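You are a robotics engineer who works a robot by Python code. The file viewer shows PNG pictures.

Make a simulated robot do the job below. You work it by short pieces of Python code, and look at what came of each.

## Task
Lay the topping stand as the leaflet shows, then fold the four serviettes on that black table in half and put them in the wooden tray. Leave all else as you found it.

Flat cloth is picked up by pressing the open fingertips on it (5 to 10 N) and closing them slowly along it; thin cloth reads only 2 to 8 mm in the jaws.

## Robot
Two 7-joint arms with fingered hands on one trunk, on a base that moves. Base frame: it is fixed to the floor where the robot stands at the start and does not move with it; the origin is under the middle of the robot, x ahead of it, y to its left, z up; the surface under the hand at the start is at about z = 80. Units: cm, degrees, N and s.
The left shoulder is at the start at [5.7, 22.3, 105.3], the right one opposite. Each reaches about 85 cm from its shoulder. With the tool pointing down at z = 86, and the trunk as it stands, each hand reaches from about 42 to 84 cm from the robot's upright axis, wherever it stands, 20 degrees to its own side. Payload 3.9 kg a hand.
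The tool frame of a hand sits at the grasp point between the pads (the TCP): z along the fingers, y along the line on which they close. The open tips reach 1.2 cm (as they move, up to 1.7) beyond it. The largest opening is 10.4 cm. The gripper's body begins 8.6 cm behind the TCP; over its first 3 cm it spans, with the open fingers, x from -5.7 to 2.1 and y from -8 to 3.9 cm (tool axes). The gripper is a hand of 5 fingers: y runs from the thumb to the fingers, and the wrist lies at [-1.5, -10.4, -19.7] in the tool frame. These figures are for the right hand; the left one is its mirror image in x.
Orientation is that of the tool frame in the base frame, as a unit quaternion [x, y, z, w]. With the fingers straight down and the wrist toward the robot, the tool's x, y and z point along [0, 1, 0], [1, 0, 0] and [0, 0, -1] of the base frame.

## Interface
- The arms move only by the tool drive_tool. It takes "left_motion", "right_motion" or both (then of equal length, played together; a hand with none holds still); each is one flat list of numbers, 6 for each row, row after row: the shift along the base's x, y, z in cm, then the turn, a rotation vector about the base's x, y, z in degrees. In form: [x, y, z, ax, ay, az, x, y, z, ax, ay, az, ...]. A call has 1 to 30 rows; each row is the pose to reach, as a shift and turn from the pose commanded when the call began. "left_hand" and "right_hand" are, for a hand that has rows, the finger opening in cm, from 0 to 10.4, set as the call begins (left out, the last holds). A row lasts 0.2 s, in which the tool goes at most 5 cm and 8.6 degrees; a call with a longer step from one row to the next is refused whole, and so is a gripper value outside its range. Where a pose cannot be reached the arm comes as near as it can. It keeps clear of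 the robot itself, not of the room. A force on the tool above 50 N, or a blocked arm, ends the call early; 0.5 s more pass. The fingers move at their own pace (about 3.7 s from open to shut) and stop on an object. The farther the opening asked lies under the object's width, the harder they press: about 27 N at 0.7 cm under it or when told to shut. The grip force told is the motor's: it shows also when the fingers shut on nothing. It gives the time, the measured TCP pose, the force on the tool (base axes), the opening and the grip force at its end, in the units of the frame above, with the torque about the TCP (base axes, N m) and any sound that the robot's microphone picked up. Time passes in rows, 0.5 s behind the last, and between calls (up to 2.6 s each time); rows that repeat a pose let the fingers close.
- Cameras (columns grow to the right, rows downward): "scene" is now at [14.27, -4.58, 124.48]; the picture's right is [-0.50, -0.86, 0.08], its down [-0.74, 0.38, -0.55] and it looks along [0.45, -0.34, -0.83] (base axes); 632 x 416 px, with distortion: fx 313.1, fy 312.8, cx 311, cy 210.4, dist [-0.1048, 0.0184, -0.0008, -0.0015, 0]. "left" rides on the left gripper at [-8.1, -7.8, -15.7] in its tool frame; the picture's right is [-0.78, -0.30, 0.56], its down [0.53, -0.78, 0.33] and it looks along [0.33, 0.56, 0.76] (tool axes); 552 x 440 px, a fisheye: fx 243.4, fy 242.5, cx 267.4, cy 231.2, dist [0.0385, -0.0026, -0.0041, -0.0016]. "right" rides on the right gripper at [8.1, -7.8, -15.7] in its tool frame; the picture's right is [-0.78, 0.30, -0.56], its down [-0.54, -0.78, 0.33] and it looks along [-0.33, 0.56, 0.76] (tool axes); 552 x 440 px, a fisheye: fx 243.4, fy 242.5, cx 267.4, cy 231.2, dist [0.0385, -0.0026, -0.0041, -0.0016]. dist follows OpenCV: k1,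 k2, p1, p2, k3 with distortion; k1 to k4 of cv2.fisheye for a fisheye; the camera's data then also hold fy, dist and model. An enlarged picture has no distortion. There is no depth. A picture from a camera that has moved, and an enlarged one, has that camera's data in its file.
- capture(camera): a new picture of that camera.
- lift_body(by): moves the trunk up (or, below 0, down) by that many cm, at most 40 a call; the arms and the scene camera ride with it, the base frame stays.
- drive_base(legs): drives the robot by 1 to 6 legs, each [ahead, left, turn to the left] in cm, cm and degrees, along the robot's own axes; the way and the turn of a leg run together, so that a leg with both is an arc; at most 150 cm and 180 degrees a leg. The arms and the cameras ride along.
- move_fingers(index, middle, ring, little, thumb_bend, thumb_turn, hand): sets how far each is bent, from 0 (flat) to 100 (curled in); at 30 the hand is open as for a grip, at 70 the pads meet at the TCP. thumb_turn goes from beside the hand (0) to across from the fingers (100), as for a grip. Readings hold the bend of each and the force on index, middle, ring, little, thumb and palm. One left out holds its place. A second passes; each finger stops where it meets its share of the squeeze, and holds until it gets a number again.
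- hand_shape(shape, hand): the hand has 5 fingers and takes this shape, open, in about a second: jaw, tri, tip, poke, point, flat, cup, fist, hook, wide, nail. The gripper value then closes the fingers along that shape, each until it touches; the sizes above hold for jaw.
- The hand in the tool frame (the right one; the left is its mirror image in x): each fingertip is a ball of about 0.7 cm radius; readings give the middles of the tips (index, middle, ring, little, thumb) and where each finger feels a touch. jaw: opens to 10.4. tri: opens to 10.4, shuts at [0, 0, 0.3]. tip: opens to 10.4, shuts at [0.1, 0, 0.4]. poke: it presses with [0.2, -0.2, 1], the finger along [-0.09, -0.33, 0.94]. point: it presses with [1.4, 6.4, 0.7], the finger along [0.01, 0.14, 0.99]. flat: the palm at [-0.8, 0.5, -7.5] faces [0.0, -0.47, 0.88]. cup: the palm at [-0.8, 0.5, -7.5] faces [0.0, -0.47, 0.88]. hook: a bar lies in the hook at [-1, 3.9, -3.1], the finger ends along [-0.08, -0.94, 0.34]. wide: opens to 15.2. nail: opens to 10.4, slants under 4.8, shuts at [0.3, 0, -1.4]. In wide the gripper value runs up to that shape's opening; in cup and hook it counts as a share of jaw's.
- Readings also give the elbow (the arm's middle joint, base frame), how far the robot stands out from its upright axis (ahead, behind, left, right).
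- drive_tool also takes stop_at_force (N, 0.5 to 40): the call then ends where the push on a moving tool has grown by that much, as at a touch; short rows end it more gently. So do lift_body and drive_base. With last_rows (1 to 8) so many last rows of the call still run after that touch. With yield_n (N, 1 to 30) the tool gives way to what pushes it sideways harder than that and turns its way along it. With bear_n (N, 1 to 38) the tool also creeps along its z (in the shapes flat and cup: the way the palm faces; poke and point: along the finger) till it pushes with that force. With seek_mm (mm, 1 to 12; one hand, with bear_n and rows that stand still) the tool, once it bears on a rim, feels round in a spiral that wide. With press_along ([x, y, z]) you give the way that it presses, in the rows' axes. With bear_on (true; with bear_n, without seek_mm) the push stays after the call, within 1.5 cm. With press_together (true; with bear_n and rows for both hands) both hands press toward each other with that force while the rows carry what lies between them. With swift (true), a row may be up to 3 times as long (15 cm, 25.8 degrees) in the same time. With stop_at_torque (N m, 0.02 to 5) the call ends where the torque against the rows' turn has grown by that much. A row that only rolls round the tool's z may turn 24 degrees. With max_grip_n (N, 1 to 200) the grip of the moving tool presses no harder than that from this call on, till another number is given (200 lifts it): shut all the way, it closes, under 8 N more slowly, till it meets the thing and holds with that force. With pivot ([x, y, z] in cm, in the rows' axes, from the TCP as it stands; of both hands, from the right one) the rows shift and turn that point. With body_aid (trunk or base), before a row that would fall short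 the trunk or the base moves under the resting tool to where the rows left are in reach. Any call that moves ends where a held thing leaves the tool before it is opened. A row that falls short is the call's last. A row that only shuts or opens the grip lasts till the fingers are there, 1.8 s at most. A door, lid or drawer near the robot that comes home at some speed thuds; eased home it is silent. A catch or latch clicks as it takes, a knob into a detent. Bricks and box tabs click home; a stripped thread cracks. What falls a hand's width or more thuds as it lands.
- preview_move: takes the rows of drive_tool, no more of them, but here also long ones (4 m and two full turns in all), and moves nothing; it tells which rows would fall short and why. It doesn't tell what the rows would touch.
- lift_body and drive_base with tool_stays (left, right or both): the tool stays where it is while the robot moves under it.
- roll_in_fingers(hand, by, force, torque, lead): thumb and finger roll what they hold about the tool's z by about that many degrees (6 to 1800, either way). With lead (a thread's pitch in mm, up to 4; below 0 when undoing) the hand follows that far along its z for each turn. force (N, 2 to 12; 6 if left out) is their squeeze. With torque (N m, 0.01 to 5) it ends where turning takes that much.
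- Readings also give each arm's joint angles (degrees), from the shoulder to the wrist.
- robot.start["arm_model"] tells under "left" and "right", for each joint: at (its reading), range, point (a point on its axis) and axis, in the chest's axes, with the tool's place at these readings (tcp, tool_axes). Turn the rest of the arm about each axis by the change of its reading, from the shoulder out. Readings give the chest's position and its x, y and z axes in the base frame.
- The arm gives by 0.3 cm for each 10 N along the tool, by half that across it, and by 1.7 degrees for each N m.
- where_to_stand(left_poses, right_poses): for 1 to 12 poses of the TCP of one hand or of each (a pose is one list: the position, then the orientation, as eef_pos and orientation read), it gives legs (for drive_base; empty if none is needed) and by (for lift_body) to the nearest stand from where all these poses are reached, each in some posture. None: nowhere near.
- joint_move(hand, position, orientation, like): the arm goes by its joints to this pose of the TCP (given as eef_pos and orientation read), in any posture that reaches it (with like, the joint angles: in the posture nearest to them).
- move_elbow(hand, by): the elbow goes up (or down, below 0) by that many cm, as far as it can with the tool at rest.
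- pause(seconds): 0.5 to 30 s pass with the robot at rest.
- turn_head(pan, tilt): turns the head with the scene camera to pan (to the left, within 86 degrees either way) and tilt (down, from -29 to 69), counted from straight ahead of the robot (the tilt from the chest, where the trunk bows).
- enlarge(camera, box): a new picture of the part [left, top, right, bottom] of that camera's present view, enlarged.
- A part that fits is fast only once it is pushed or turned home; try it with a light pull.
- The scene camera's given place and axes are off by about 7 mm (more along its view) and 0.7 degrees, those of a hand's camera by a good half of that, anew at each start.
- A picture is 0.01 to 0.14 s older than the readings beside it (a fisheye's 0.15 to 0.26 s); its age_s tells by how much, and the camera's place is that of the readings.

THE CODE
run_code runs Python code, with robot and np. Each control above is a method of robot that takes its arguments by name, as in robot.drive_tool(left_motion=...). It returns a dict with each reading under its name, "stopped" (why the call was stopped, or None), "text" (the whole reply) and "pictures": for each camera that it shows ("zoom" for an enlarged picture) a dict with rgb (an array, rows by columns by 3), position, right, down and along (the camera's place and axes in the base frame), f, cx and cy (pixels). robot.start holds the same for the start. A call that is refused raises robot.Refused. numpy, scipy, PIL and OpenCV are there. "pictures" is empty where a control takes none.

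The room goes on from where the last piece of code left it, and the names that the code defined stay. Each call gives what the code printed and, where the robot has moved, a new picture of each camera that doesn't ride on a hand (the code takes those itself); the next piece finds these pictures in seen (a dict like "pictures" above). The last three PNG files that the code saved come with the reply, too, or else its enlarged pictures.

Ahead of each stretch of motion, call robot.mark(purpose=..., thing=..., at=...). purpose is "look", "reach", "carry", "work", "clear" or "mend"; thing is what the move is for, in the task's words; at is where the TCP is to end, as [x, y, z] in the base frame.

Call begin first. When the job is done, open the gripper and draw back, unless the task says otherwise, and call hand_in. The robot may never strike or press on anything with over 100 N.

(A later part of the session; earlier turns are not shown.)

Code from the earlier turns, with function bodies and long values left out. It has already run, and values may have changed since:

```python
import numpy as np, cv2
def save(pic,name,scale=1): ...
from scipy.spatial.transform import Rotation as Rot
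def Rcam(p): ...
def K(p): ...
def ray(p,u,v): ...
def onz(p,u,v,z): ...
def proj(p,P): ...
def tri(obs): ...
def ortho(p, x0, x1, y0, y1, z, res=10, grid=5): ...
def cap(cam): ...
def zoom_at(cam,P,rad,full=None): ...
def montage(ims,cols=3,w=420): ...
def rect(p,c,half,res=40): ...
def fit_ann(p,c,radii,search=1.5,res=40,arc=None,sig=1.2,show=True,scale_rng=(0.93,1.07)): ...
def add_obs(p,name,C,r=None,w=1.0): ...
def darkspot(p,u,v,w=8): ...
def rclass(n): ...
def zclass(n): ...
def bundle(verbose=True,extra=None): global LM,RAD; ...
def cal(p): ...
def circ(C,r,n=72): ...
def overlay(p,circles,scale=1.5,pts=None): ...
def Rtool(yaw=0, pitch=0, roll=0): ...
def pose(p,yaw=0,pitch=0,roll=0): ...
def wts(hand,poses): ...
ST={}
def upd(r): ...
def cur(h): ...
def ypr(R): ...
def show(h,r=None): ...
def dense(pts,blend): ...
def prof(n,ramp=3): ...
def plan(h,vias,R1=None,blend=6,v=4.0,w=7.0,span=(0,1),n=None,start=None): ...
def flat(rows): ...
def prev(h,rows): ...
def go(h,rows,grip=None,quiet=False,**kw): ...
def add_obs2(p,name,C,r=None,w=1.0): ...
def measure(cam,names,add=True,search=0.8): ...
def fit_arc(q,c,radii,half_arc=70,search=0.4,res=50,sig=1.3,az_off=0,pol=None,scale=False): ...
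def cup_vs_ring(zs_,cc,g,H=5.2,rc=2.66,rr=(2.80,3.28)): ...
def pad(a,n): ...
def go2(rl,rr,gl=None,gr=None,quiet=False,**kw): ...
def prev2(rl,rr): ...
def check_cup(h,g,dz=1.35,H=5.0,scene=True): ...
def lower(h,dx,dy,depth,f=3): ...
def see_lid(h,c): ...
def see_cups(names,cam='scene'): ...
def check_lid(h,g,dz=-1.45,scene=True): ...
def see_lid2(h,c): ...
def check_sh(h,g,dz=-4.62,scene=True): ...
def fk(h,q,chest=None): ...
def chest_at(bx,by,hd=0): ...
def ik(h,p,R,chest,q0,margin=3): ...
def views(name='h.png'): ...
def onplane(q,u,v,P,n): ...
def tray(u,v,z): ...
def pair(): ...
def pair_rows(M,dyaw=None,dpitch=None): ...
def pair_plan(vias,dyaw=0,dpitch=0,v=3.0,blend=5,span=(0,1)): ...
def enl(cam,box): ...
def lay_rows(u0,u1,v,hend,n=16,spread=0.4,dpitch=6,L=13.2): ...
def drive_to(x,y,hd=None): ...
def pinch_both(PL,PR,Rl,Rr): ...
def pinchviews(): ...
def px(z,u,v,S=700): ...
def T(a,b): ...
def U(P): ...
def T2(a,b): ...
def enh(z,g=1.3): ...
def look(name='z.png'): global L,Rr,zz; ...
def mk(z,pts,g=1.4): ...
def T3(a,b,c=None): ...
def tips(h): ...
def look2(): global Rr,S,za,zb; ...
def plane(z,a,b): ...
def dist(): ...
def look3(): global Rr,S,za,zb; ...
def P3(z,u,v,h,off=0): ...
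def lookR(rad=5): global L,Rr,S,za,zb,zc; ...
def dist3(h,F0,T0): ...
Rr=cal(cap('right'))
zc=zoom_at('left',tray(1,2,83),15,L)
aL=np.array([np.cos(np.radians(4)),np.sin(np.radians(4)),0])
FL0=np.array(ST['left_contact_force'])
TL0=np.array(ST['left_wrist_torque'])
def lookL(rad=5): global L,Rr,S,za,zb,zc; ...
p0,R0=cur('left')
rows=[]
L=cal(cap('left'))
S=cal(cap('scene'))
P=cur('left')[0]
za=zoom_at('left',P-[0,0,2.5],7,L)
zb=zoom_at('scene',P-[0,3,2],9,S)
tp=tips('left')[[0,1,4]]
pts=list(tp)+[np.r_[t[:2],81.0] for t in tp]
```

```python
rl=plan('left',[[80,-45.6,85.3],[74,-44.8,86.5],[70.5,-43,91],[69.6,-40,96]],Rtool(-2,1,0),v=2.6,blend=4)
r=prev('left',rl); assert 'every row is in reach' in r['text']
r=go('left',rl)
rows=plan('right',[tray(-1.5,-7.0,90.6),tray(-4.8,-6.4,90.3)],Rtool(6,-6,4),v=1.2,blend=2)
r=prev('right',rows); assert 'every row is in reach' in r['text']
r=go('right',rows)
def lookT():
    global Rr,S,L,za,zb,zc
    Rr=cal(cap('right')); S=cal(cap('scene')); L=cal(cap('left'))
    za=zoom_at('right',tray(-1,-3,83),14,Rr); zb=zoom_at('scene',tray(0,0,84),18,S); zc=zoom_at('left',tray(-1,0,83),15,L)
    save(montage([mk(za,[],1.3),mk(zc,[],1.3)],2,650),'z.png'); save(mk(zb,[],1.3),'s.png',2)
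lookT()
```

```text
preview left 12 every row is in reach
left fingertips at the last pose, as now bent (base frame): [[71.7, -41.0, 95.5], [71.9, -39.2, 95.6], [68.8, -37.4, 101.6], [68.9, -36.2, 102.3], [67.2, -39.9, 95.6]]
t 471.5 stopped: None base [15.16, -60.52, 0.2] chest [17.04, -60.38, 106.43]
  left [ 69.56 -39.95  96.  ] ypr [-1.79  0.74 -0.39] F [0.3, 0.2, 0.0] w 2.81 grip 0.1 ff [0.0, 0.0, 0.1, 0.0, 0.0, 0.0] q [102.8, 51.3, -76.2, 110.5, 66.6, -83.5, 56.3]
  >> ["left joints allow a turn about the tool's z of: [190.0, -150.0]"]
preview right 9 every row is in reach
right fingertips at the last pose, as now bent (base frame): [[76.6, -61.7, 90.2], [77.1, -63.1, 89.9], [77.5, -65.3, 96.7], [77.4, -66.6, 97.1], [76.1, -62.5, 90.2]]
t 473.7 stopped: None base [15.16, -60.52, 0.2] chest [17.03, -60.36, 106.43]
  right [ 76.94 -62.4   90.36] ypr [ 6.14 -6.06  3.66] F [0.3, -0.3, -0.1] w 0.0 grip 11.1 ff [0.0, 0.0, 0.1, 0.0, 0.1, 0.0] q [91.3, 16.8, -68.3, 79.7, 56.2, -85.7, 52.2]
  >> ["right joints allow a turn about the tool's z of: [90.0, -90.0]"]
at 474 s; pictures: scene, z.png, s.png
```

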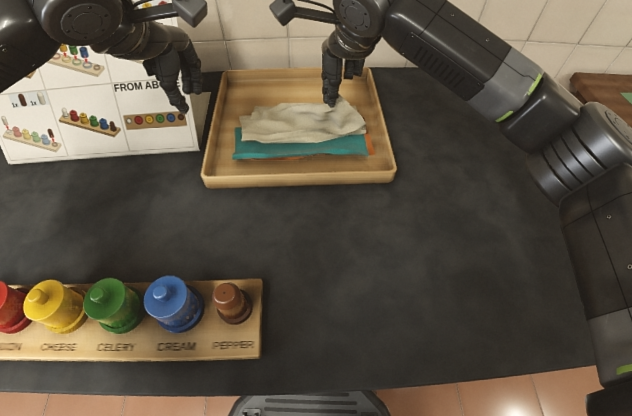

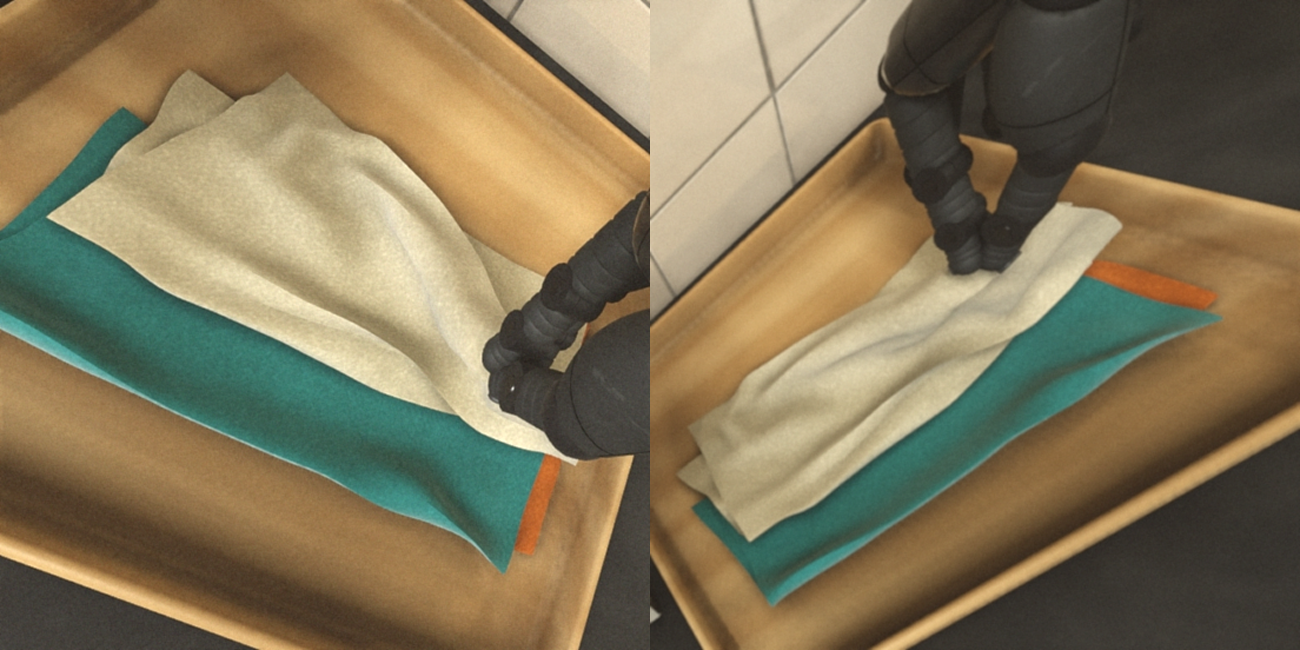

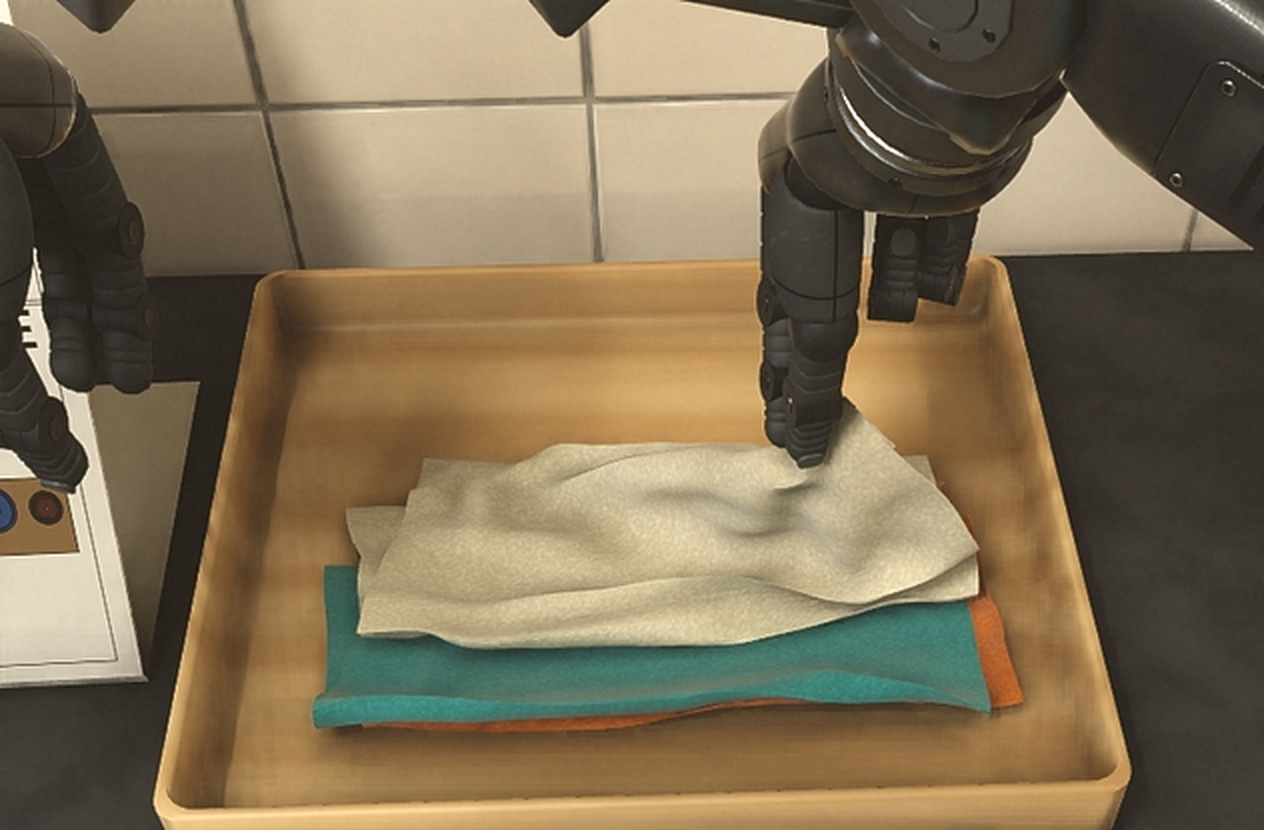

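```python
k=552/650
for nme,z_,u_,v_ in [('FL top',za,288,72),('FL low',za,187,69),('FL top',zc,688-650,428),('FL low',zc,678-650,473)]: print(nme,U(onz(z_,u_*k,v_*k,81.05)))
for nme,u_,v_ in [('FL top',423,459),('FL low',346,508),('FR low',928,457)]: print('scene',nme,U(onz(zb,u_/2,v_/2,81.05)))
FLc=onz(za,288*k,72*k,81.05); uv=U(FLc)
Rl=Rtool(2,8,0); tt=np.array([0,-2.2,0.3]); Th=tray(uv[0]-0.7,uv[1]-1.2,83.6); P=Th-Rl@tt; print(P)
rl=plan('left',[[72,-44,90],[78,-45.8,86.2],P],Rl,v=2.8,blend=4)
r=prev('left',rl); assert 'every row is in reach' in r['text']
p0,R0=cur('left'); pr,Rr0=cur('right'); cr=pr+Rr0@np.array([8.1,-7.8,-15.7])
print([round(float(np.linalg.norm(p0+w[:3]+Rot.from_rotvec(w[3:],degrees=True).as_matrix()@R0@np.array([-8.1,-7.8,-15.7])-cr)),1) for w in rl])
```

```text
FL top [ 5.5  9.4 81. ]
FL low [ 2.3 12.7 81. ]
FL top [ 6.1  9.6 81. ]
FL low [ 2.9 12.7 81. ]
scene FL top [ 4.7  9.7 81. ]
scene FL low [ 1.7 12.8 81. ]
scene FR low [  3.9 -12.1  81. ]
[ 87.52 -47.1   84.2 ]
preview left 12 every row is in reach
left fingertips at the last pose, as now bent (base frame): [[89.8, -48.0, 84.0], [89.8, -46.2, 84.1], [85.9, -44.7, 89.5], [85.6, -43.5, 90.2], [85.3, -47.2, 83.6]]
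[12.5, 11.5, 9.9, 8.3, 7.0, 6.3, 6.4, 7.2, 8.7, 10.2, 11.3, 11.6]
at 474 s; pictures: scene
```

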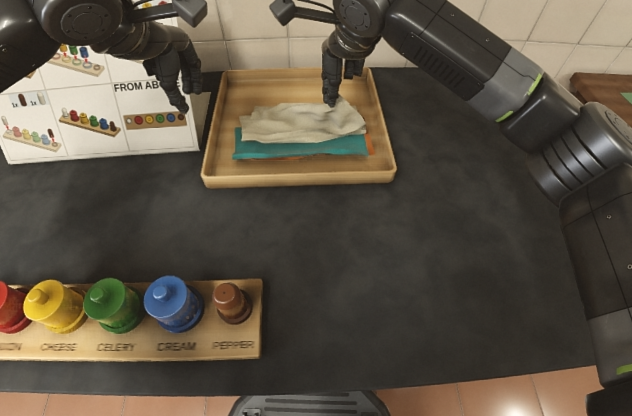

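```python
r=go('left',rl)
L=cal(cap('left')); S=cal(cap('scene')); Pp=tips('left')[4]
za=zoom_at('left',Pp-[0,0,2],6,L); zb=zoom_at('scene',Pp-[0,0,1],9,S)
pts=[Pp,np.r_[Pp[:2],81.0]]
save(montage([mk(za,pts,1.4),mk(zb,pts,1.3)],2,700),'z.png')
```

```text
t 476.5 stopped: None base [15.16, -60.52, 0.2] chest [17.1, -60.43, 106.42]
  left [ 87.5  -47.19  84.22] ypr [1.71 7.87 0.13] F [0.3, 0.8, 0.0] w 2.81 grip 0.0 ff [0.1, 0.1, 0.1, 0.0, 0.1, 0.0] q [92.0, 24.2, -83.7, 69.2, 47.3, -61.4, 55.1]
  >> ["left joints allow a turn about the tool's z of: [70.0, -70.0]"]
at 477 s; pictures: scene, z.png
```

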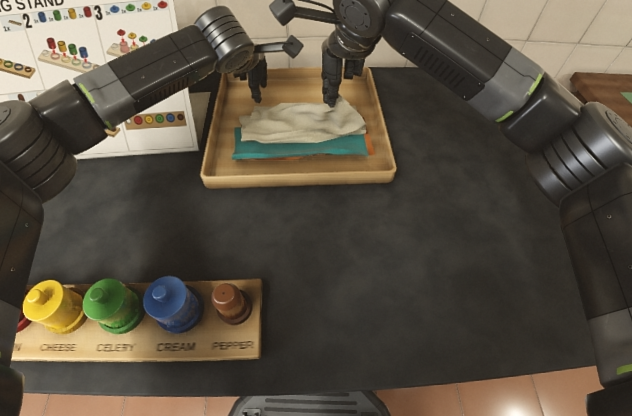

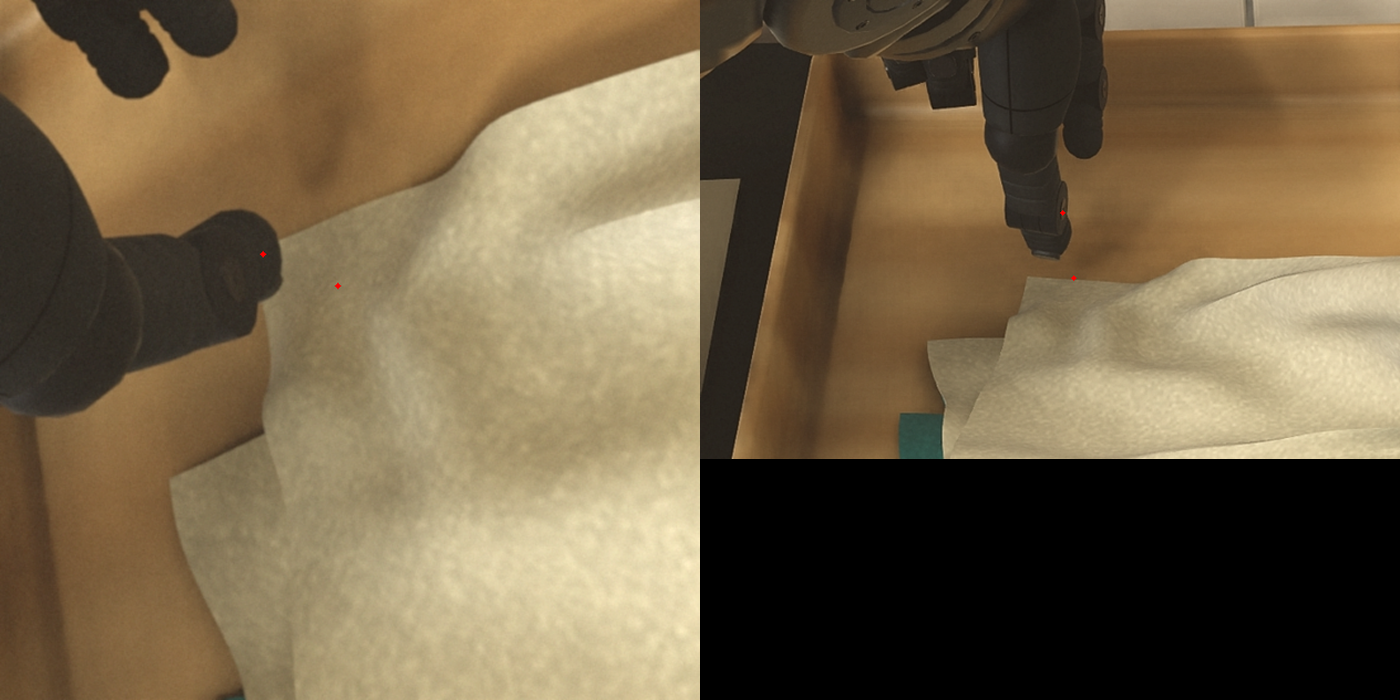

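```python
p,R=cur('left'); Pp=tips('left')[4]; Th=np.r_[(Pp+0.3*aL)[:2],81.9]
rl=plan('left',[p+Th-Pp],None,n=5)
rr=plan('right',[tray(-5.4,-6.6,88.8)],Rtool(6,-6,4),n=5)
r=prev2(rl,rr); assert 'every row is in reach' in r['text']
r=go2(rl,rr,quiet=True)
r=go('left',np.array([[0,0,-0.15,0,0,0]]+[[0,0,-0.25,0,0,0]]*2),bear_n=2.5,press_along=[0,0,-1])
ev=tray(-1.4,3.3,0)-tray(0,0,0); via=tray(-0.2,2.0,0)-tray(0,0,0)
rows=plan('left',[cur('left')[0]+via,cur('left')[0]+ev],None,v=0.65,blend=1)
r=go('left',rows,bear_n=2.5,press_along=[0,0,-1],bear_on=True)
print(ST['right_grasp_force'],U(tips('left')[4]))
lookT()
```

```text
preview 5 every row is in reach
left fingertips at the last pose, as now bent (base frame): [[90.1, -47.9, 82.3], [90.1, -46.1, 82.4], [86.2, -44.7, 87.9], [85.9, -43.5, 88.5], [85.6, -47.2, 81.9]]
right fingertips at the last pose, as now bent (base frame): [[75.9, -62.0, 88.6], [76.5, -63.3, 88.3], [76.8, -65.6, 95.1], [76.8, -66.8, 95.5], [75.4, -62.7, 88.6]]
t 479.1 stopped: None base [15.16, -60.52, 0.2] chest [17.03, -60.45, 106.43]
  left [ 87.85 -47.18  82.26] ypr [ 1.7   7.86 -0.04] F [-0.2, 0.1, 4.1] w 2.88 grip 0.0 ff [0.0, 0.0, 0.0, 0.0, 0.0, 0.0] q [90.1, 23.4, -83.9, 67.2, 46.0, -59.2, 55.1]
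  >> ["left joints allow a turn about the tool's z of: [70.0, -70.0]"]
t 481.5 stopped: None base [15.16, -60.52, 0.2] chest [17.06, -60.43, 106.42]
  left [ 86.18 -44.06  82.3 ] ypr [ 1.7   8.03 -0.04] F [0.8, -0.2, 2.6] w 3.01 grip 0.0 ff [0.0, 0.1, 0.0, 0.1, 0.0, 0.0] q [89.2, 29.8, -83.1, 74.3, 45.6, -59.9, 55.5]
  >> ["left joints allow a turn about the tool's z of: [80.0, -80.0]"]
12.1 [ 3.6 11.3 81.7]
at 481 s; pictures: scene, z.png, s.png
```

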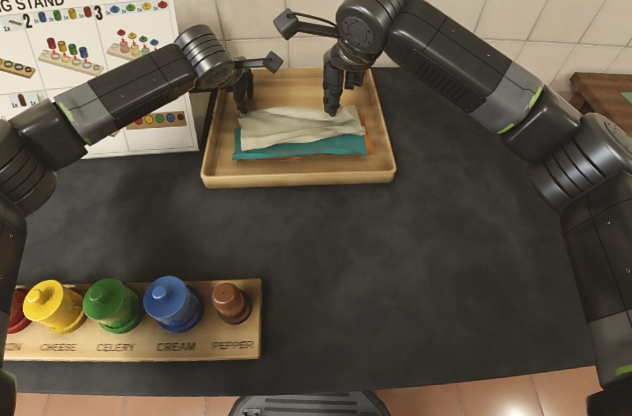

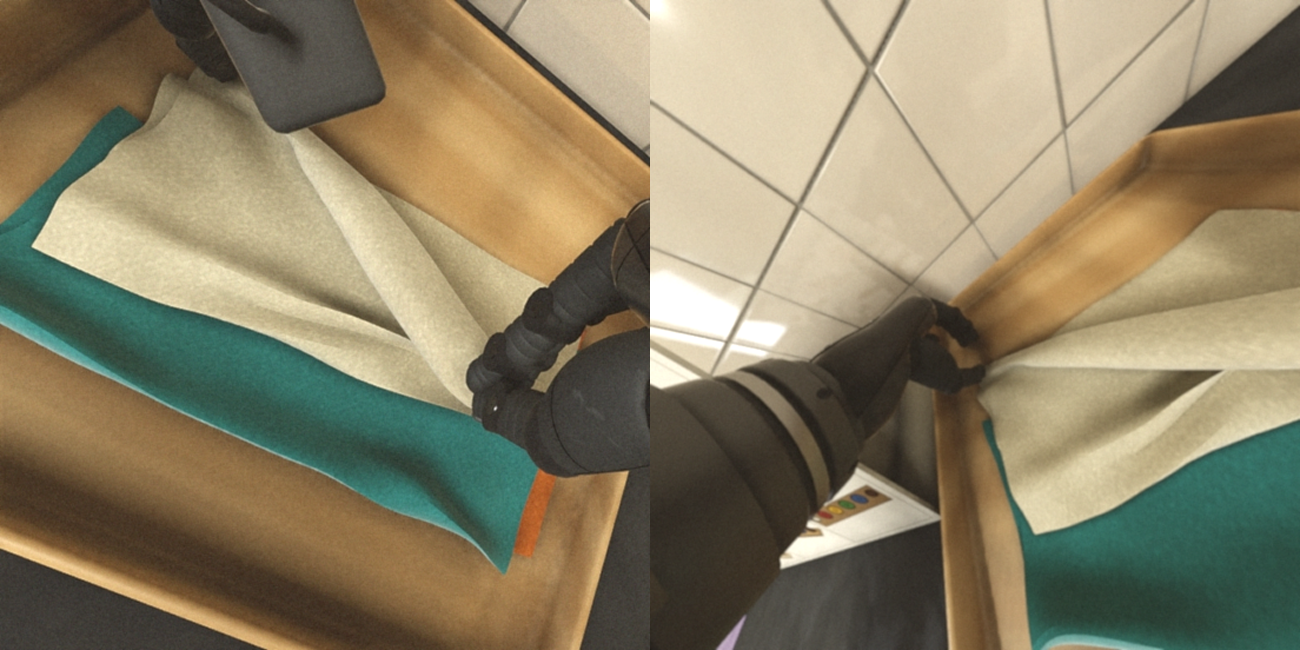

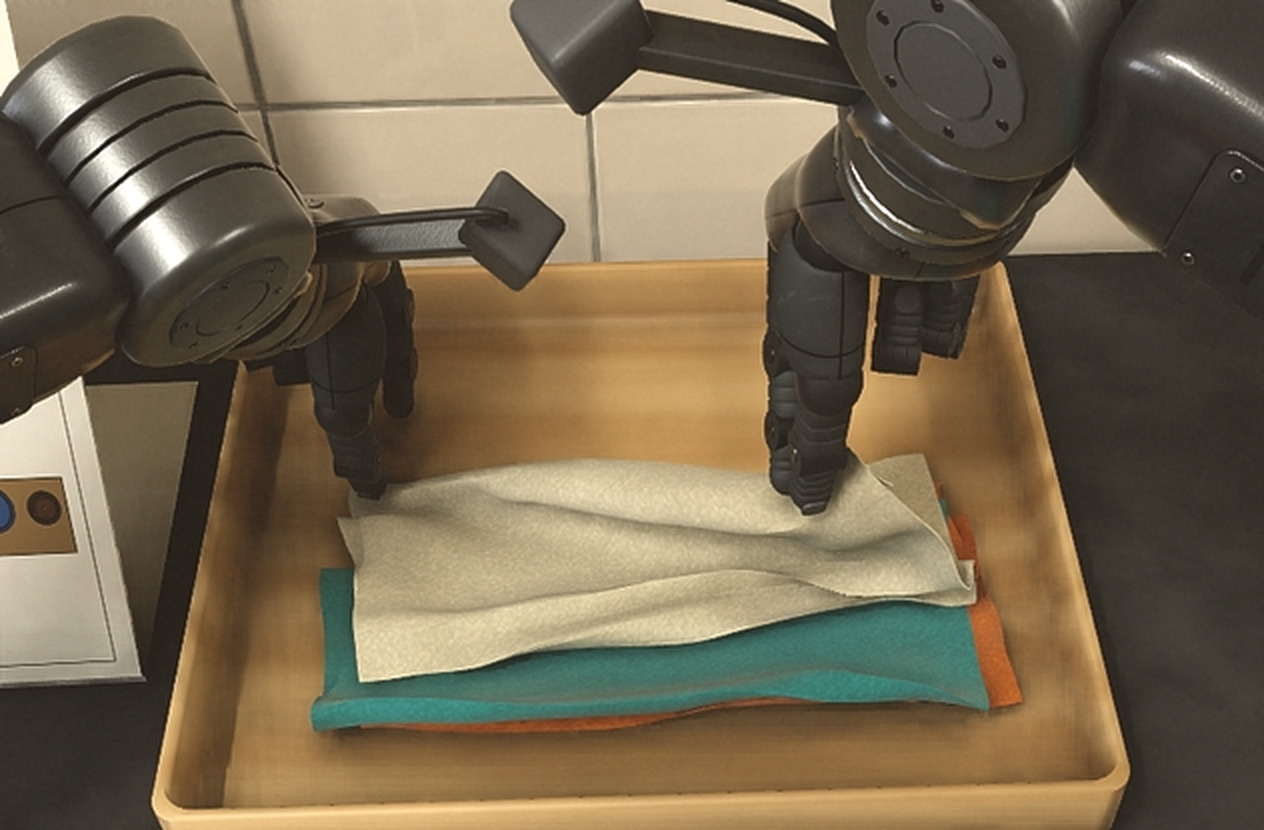

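```python
vias=[tray(-3.3,-7.4,88.2),tray(-0.8,-8.4,86.8),tray(1.2,-9.2,85.0),tray(2.3,-9.6,83.4),tray(2.5,-9.7,82.7)]
rows=plan('right',vias,Rtool(6,-2,0),v=1.1,blend=1.5); print(len(rows))
r=prev('right',rows); assert 'every row is in reach' in r['text']
r=go('right',rows)
lookT()
zq=zoom_at('right',cur('right')[0],7,Rr); zq2=zoom_at('left',cur('right')[0],8,L)
save(montage([mk(zq,[],1.3),mk(zq2,[],1.3)],2,650),'z.png')
```

```text
13
preview right 13 every row is in reach
right fingertips at the last pose, as now bent (base frame): [[84.1, -64.5, 82.4], [84.6, -65.8, 82.3], [84.4, -67.7, 89.2], [84.4, -68.9, 89.7], [83.6, -65.2, 82.4]]
t 484.6 stopped: None base [15.16, -60.52, 0.2] chest [17.06, -60.42, 106.5]
  right [ 84.4  -65.17  82.7 ] ypr [ 5.83 -1.93  0.42] F [0.6, 0.5, 0.1] w 0.0 grip 12.3 ff [0.0, 0.1, 0.0, 0.0, 0.0, 0.0] q [86.7, 13.4, -72.3, 62.9, 49.2, -70.6, 43.6]
  >> ["right joints allow a turn about the tool's z of: [60.0, -60.0]"]
at 485 s; pictures: scene, s.png, z.png
```

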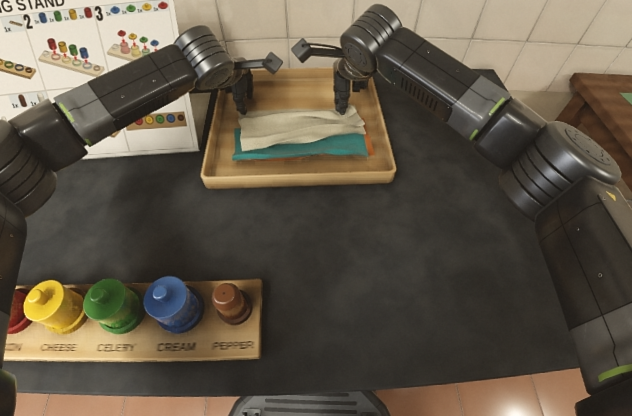

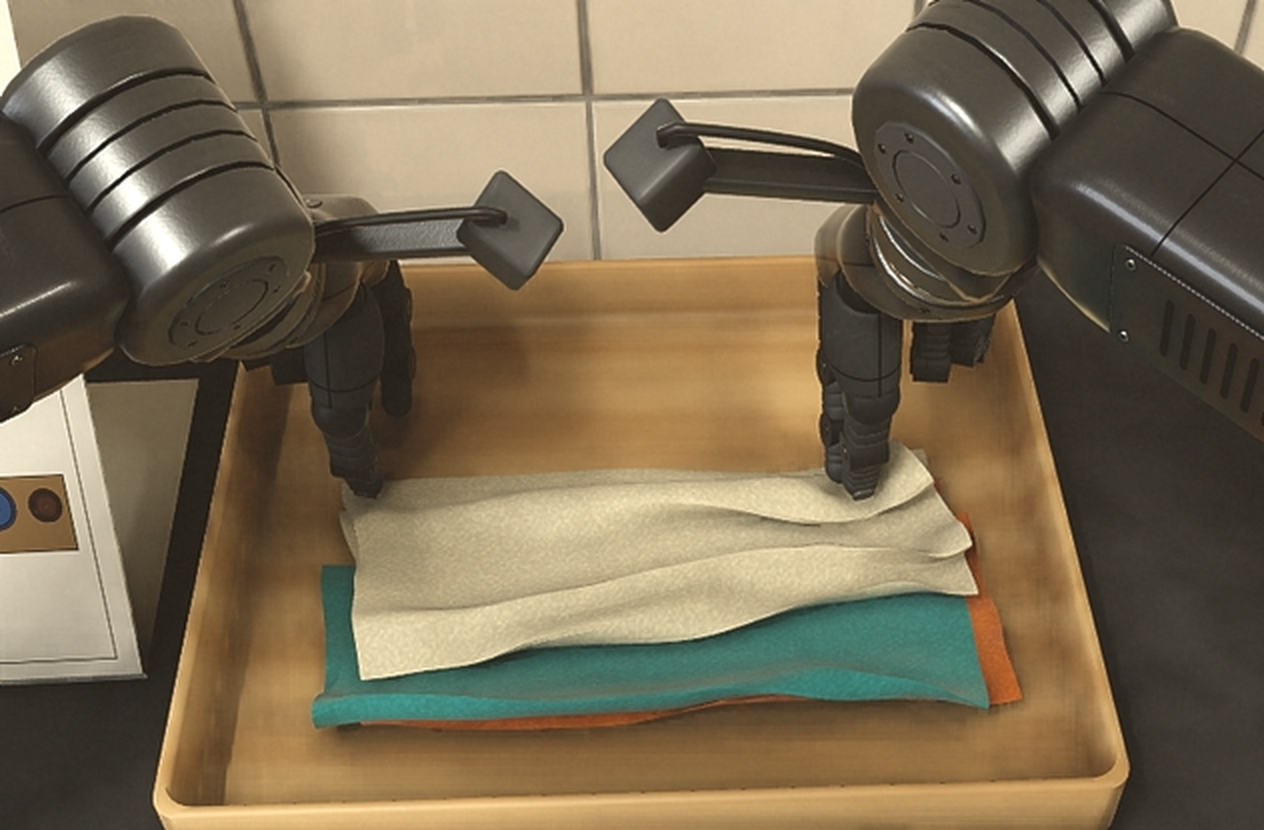

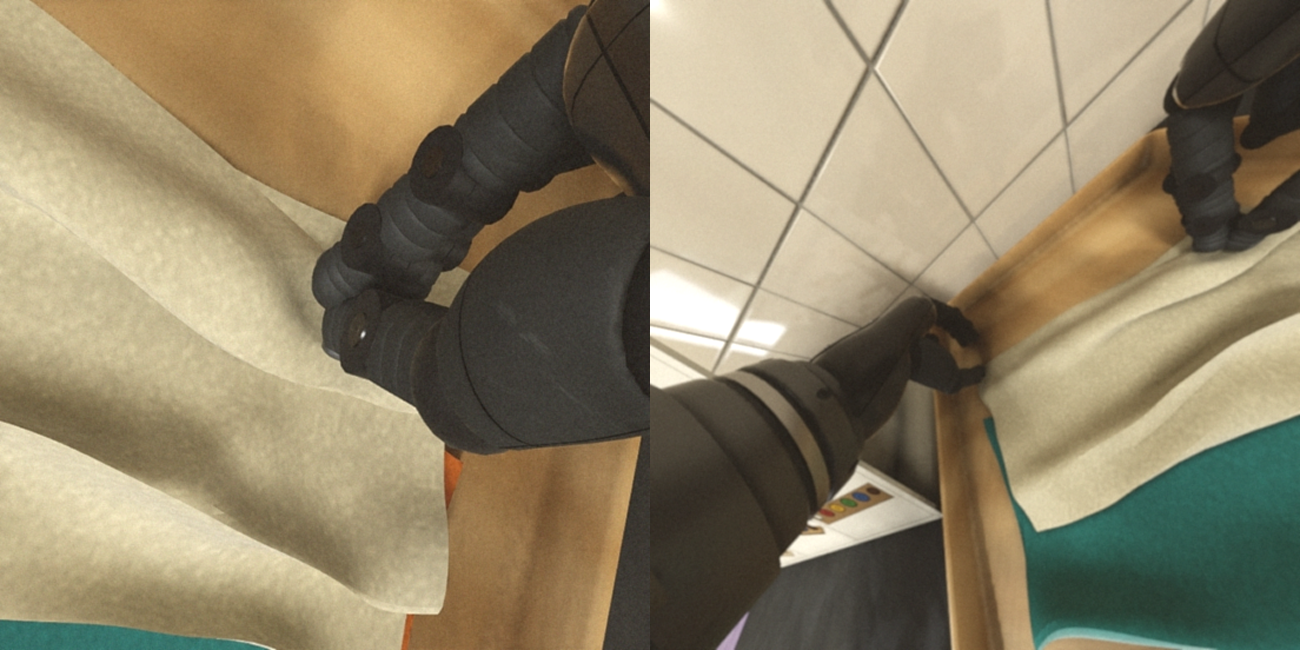

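```python
rows=plan('right',[tray(3.4,-9.75,83.0),tray(4.3,-9.8,82.6)],None,v=0.6,blend=0.5)
r=go('right',rows,quiet=True)
robot.mark(purpose='clear',thing='cream serviette',at=[70,-60,98.5])
rr=np.array([[0,0,z,0,0,0] for z in (0.05,0.2,0.5,1.0,1.9,3.0,4.0,4.5)]); rl=np.array([[-0.15*z,-0.1*z,z,0,0,0] for z in (0,0,0.3,0.9,1.9,3.0,4.0,4.5)])
r=go2(rl,rr,None,2.0)
lookT()
zq=zoom_at('right',tray(2,-9,82),8,Rr); zq2=zoom_at('left',tray(0,9,82),8,L)
save(montage([mk(zq2,[],1.3),mk(zq,[],1.3)],2,650),'z.png')
```

```text
t 488.9 stopped: None base [15.16, -60.52, 0.2] chest [17.08, -60.41, 106.5]
  left [ 85.48 -44.4   86.71] ypr [1.71 8.03 0.12] F [0.1, 0.4, 0.0] w 3.04 grip 0.1 ff [0.0, 0.0, 0.0, 0.0, 0.0, 0.0] q [92.4, 30.6, -80.9, 77.4, 47.9, -65.1, 54.3]
  right [ 86.21 -65.14  87.06] ypr [ 5.83 -1.93  0.42] F [0.7, -0.5, -0.2] w 1.93 grip 0.0 ff [0.0, 0.0, 0.0, 0.0, 0.1, 0.0] q [91.0, 10.3, -69.6, 56.0, 51.5, -72.6, 38.4]
  >> ["left joints allow a turn about the tool's z of: [80.0, -80.0]", "right joints allow a turn about the tool's z of: [50.0, -50.0]"]
at 489 s; pictures: scene, s.png, z.png
```

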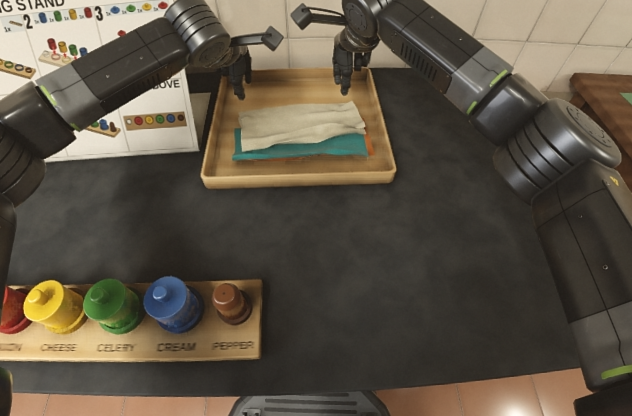

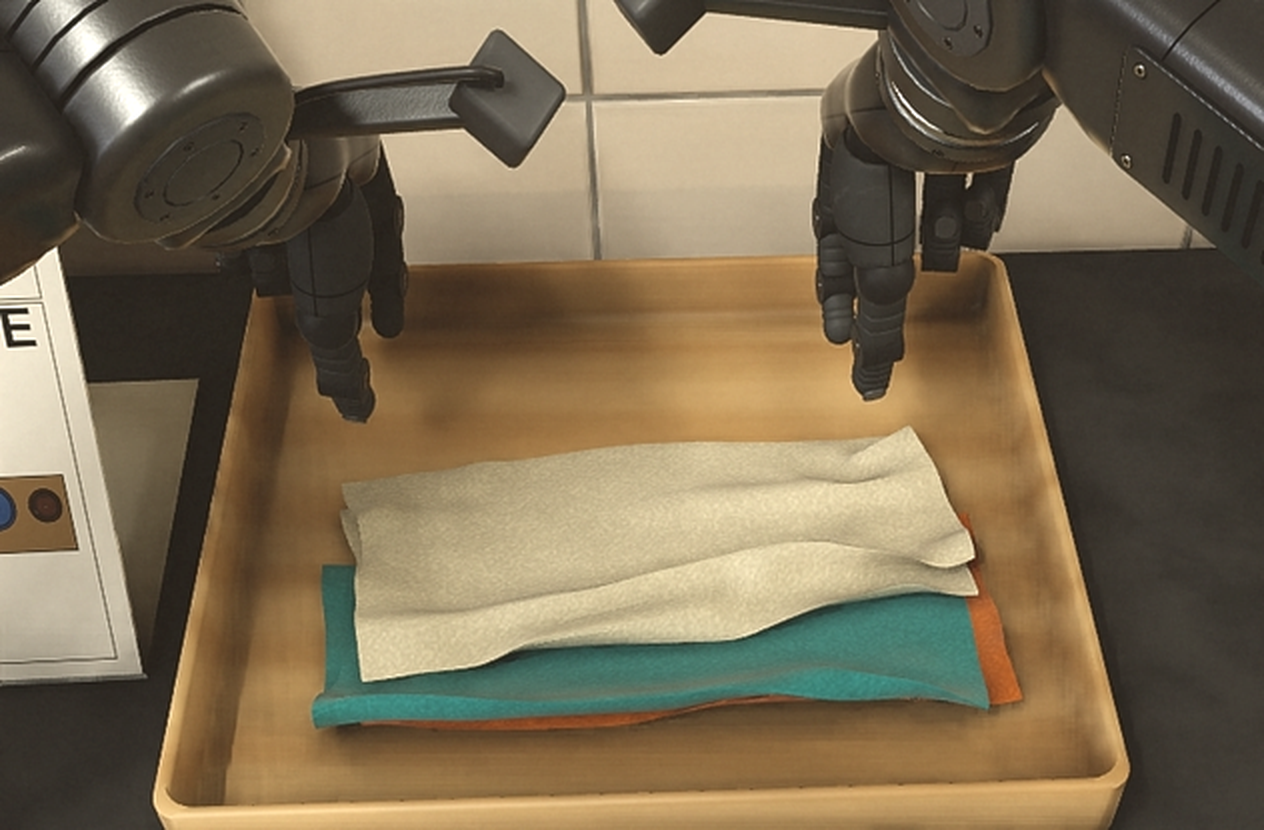

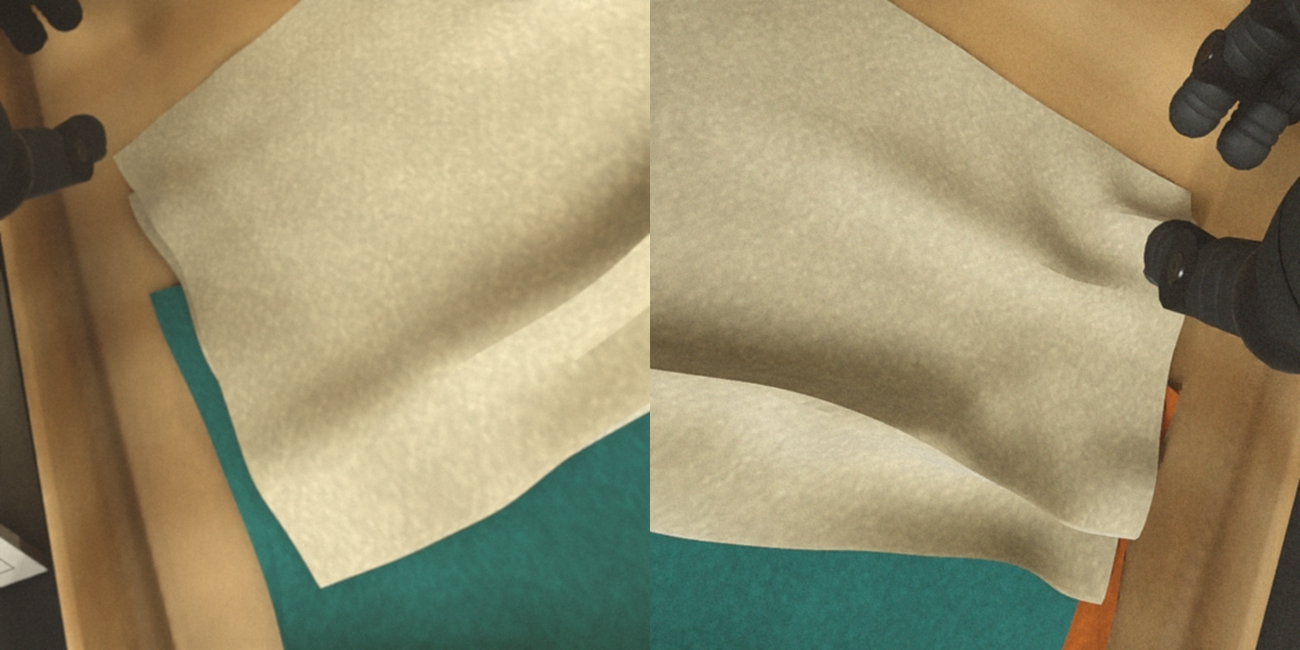

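```python
for nme,u_,v_,h in [('FL top',342,485,81.1),('FL low',340,512,81.2),('FR top',910,426,81.3),('mid far',640,445,81.1),('lip L',361,681,81.8),('mid near',640,642,81.7),('low ridge R',977,595,81.7),('up ridge R',974,558,82.4),('teal L',315,727,81.2),('teal R',989,709,81.2),('teal lowcorner',323,566,81.1)]: print(nme,U(onz(zb,u_/2,v_/2,h)))
k=552/650
for nme,z_,u_,v_,h in [('FL top',zq2,114,158,81.1),('FL low',zq2,130,197,81.2),('FR top',zq,1191-650,193,81.2),('teal low',zq2,150,295,81.0)]: print(nme,U(onz(z_,u_*k,v_*k,h)))
```

```text
FL top [ 2.9 13.  81.1]
FL low [ 1.1 12.9 81.2]
FR top [  5.5 -11.5  81.3]
mid far [ 5.   0.3 81.1]
lip L [-9.2 11.1 81.8]
mid near [-7.5  0.5 81.7]
low ridge R [ -5.4 -12.9  81.7]
up ridge R [ -4.1 -12.9  82.4]
teal L [-10.9  12.8  81.2]
teal R [-11.  -12.7  81.2]
teal lowcorner [-2.  13.4 81.1]
FL top [ 4.2 13.2 81.1]
FL low [ 2.4 13.  81.2]
FR top [  6.1 -11.8  81.2]
teal low [-0.9 13.6 81. ]
at 489 s; pictures: none, as the robot has not moved
```

```python
robot.mark(purpose='reach',thing='purple serviette',at=[70.9,25.1,81.2])
Rl=Rtool(1-3.5,-0.3,0); Rr_=Rtool(1+3.5,-0.3,0)
rl=plan('left',[[76,-44.6,89.5],[69.8,-41,96.5]],Rl,v=3.0,blend=5); n=len(rl)
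rr=plan('right',[[76,-64.6,89.8],[70.1,-60.8,96.5]],Rr_,n=n,blend=5)
r=prev2(rl,rr); assert 'every row is in reach' in r['text']
r=go2(rl,rr,5.0,5.0)
r=drive_to(8.2,8.0)
S=cal(cap('scene')); L=cal(cap('left')); Rr=cal(cap('right'))
ims=[ortho(q,53,88,8,43,80.35,res=16) for q in (L,Rr)]
save(np.clip(np.hstack(ims)*1.3,0,255).astype(np.uint8),'o.png')
```

```text
preview 10 every row is in reach
left fingertips at the last pose, as now bent (base frame): [[72.0, -42.0, 96.1], [72.1, -40.2, 96.1], [69.2, -38.5, 102.0], [69.1, -37.3, 102.7], [67.5, -40.9, 96.2]]
right fingertips at the last pose, as now bent (base frame): [[71.7, -59.9, 96.2], [71.8, -61.6, 96.2], [69.6, -63.3, 102.1], [69.6, -64.4, 102.8], [68.2, -61.0, 96.3]]
t 491.3 stopped: None base [15.16, -60.52, 0.2] chest [17.01, -60.37, 106.43]
  left [ 69.84 -40.92  96.55] ypr [-2.43 -0.41  0.07] F [0.2, 0.3, 0.0] w 4.95 grip 0.1 ff [0.1, 0.0, 0.0, 0.0, 0.0, 0.1] q [102.5, 48.6, -74.7, 108.4, 67.2, -85.8, 55.2]
  right [ 70.07 -60.76  96.54] ypr [ 4.62 -0.17 -0.16] F [0.0, -0.2, -0.1] w 4.84 grip 0.1 ff [0.0, 0.1, 0.2, 0.0, 0.1, 0.0] q [96.8, 17.1, -68.0, 97.1, 54.5, -98.8, 65.5]
  >> ["left joints allow a turn about the tool's z of: [150.0, -150.0]", "right joints allow a turn about the tool's z of: [100.0, -140.0]"]
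t 495.1 stopped: None base [8.25, 6.96, 0.4] chest [9.83, 7.25, 106.43]
  left [62.57 26.83 96.5 ] ypr [-2.11 -0.41  0.07] F [0.0, 0.6, -0.1] w 4.95 grip 0.0 ff [0.0, 0.0, 0.0, 0.0, 0.0, 0.0] q [102.5, 48.3, -74.8, 108.3, 67.1, -85.9, 55.4]
  right [62.94  6.97 96.51] ypr [ 4.94 -0.18 -0.32] F [0.3, 0.0, -0.1] w 4.84 grip 0.1 ff [0.0, 0.0, 0.0, 0.0, 0.0, 0.0] q [96.7, 17.4, -67.9, 97.2, 54.5, -98.7, 65.4]
at 495 s; pictures: scene, o.png
```

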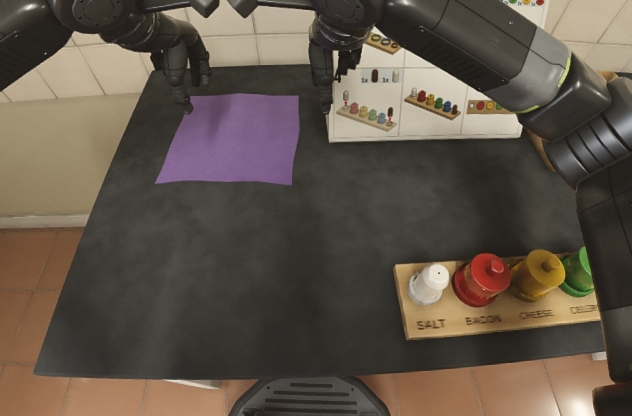

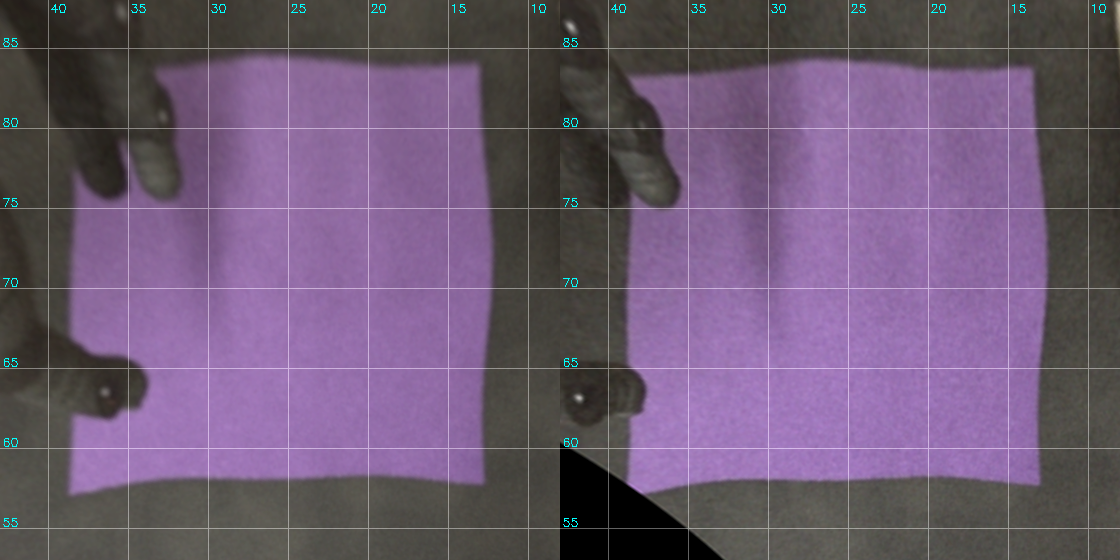

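```python
Rl=Rtool(1-3.5,-0.6,0); Rr_=Rtool(1+3.5,-0.6,0)
PL=np.array([70.7,35.4,84.0]); PR=np.array([71.1,15.5,84.0])
rl=plan('left',[PL+[-2,-1.5,5],PL],Rl,v=3.0,blend=4); rr=plan('right',[PR+[-2,-1.5,5],PR],Rr_,n=len(rl),blend=4)
r=prev2(rl,rr); assert 'every row is in reach' in r['text']
r=go2(rl,rr)
L=cal(cap('left')); Rr=cal(cap('right'))
def edges(q,yy,z=80.35):
    im=ortho(q,50,90,yy-0.6,yy+0.6,z,res=20,grid=0).astype(float); m=(im[...,2]-im[...,1]).mean(1); xs=90-np.arange(len(m))/20
    on=np.where(m>0.45*np.percentile(m,90))[0]; return round(xs[on[-1]],2),round(xs[on[0]],2),round((xs[on[-1]]+xs[on[0]])/2,2)
for nme,q in (('L',L),('R',Rr)): print(nme,[(yy,edges(q,yy)) for yy in (36.5,33,25,18,14.5)])
ims=[ortho(q,53,88,8,43,80.35,res=16) for q in (L,Rr)]
save(np.clip(np.hstack(ims)*1.3,0,255).astype(np.uint8),'o.png')
zz=[zoom_at('left',PL,5,L),zoom_at('right',PR,5,Rr)]
save(montage([mk(zz[0],list(tips('left')[[0,1,4]]),1.6),mk(zz[1],list(tips('right')[[0,1,4]]),1.6)],2,552),'z.png')
```

```text
preview 9 every row is in reach
left fingertips at the last pose, as now bent (base frame): [[73.8, 34.2, 83.6], [73.9, 36.0, 83.6], [70.2, 37.8, 89.5], [70.0, 39.0, 90.2], [67.4, 35.4, 83.7]]
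right fingertips at the last pose, as now bent (base frame): [[74.2, 16.4, 83.6], [74.4, 14.7, 83.6], [70.7, 12.8, 89.5], [70.6, 11.7, 90.2], [67.8, 15.1, 83.7]]
t 497.4 stopped: None base [8.1, 6.66, 0.5] chest [9.88, 7.01, 106.53]
  left [70.72 35.24 83.98] ypr [-2.59 -0.57  0.07] F [0.1, 0.3, 0.1] w 4.95 grip 0.1 ff [0.1, 0.1, 0.1, 0.0, 0.0, 0.0] q [89.1, 51.0, -79.0, 89.4, 61.6, -63.7, 39.1]
  right [71.13 15.32 83.94] ypr [ 4.46 -0.64  0.19] F [0.2, -0.1, -0.5] w 4.84 grip 0.1 ff [0.0, 0.0, 0.1, 0.1, 0.0, 0.1] q [87.8, 0.4, -75.8, 66.7, 42.6, -79.4, 60.6]
  >> ["left joints allow a turn about the tool's z of: [100.0, -130.0]", "right joints allow a turn about the tool's z of: [50.0, -80.0]"]
L [(36.5, (np.float64(57.5), np.float64(74.55), np.float64(66.03))), (33, (np.float64(58.15), np.float64(83.55), np.float64(70.85))), (25, (np.float64(58.2), np.float64(84.35), np.float64(71.28))), (18, (np.float64(58.45), np.float64(83.6), np.float64(71.03))), (14.5, (np.float64(61.25), np.float64(83.45), np.float64(72.35)))]
R [(36.5, (np.float64(63.9), np.float64(83.15), np.float64(73.53))), (33, (np.float64(60.9), np.float64(83.35), np.float64(72.12))), (25, (np.float64(58.2), np.float64(84.15), np.float64(71.18))), (18, (np.float64(58.4), np.float64(83.4), np.float64(70.9))), (14.5, (np.float64(58.1), np.float64(75.0), np.float64(66.55)))]
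at 497 s; pictures: scene, o.png, z.png
```

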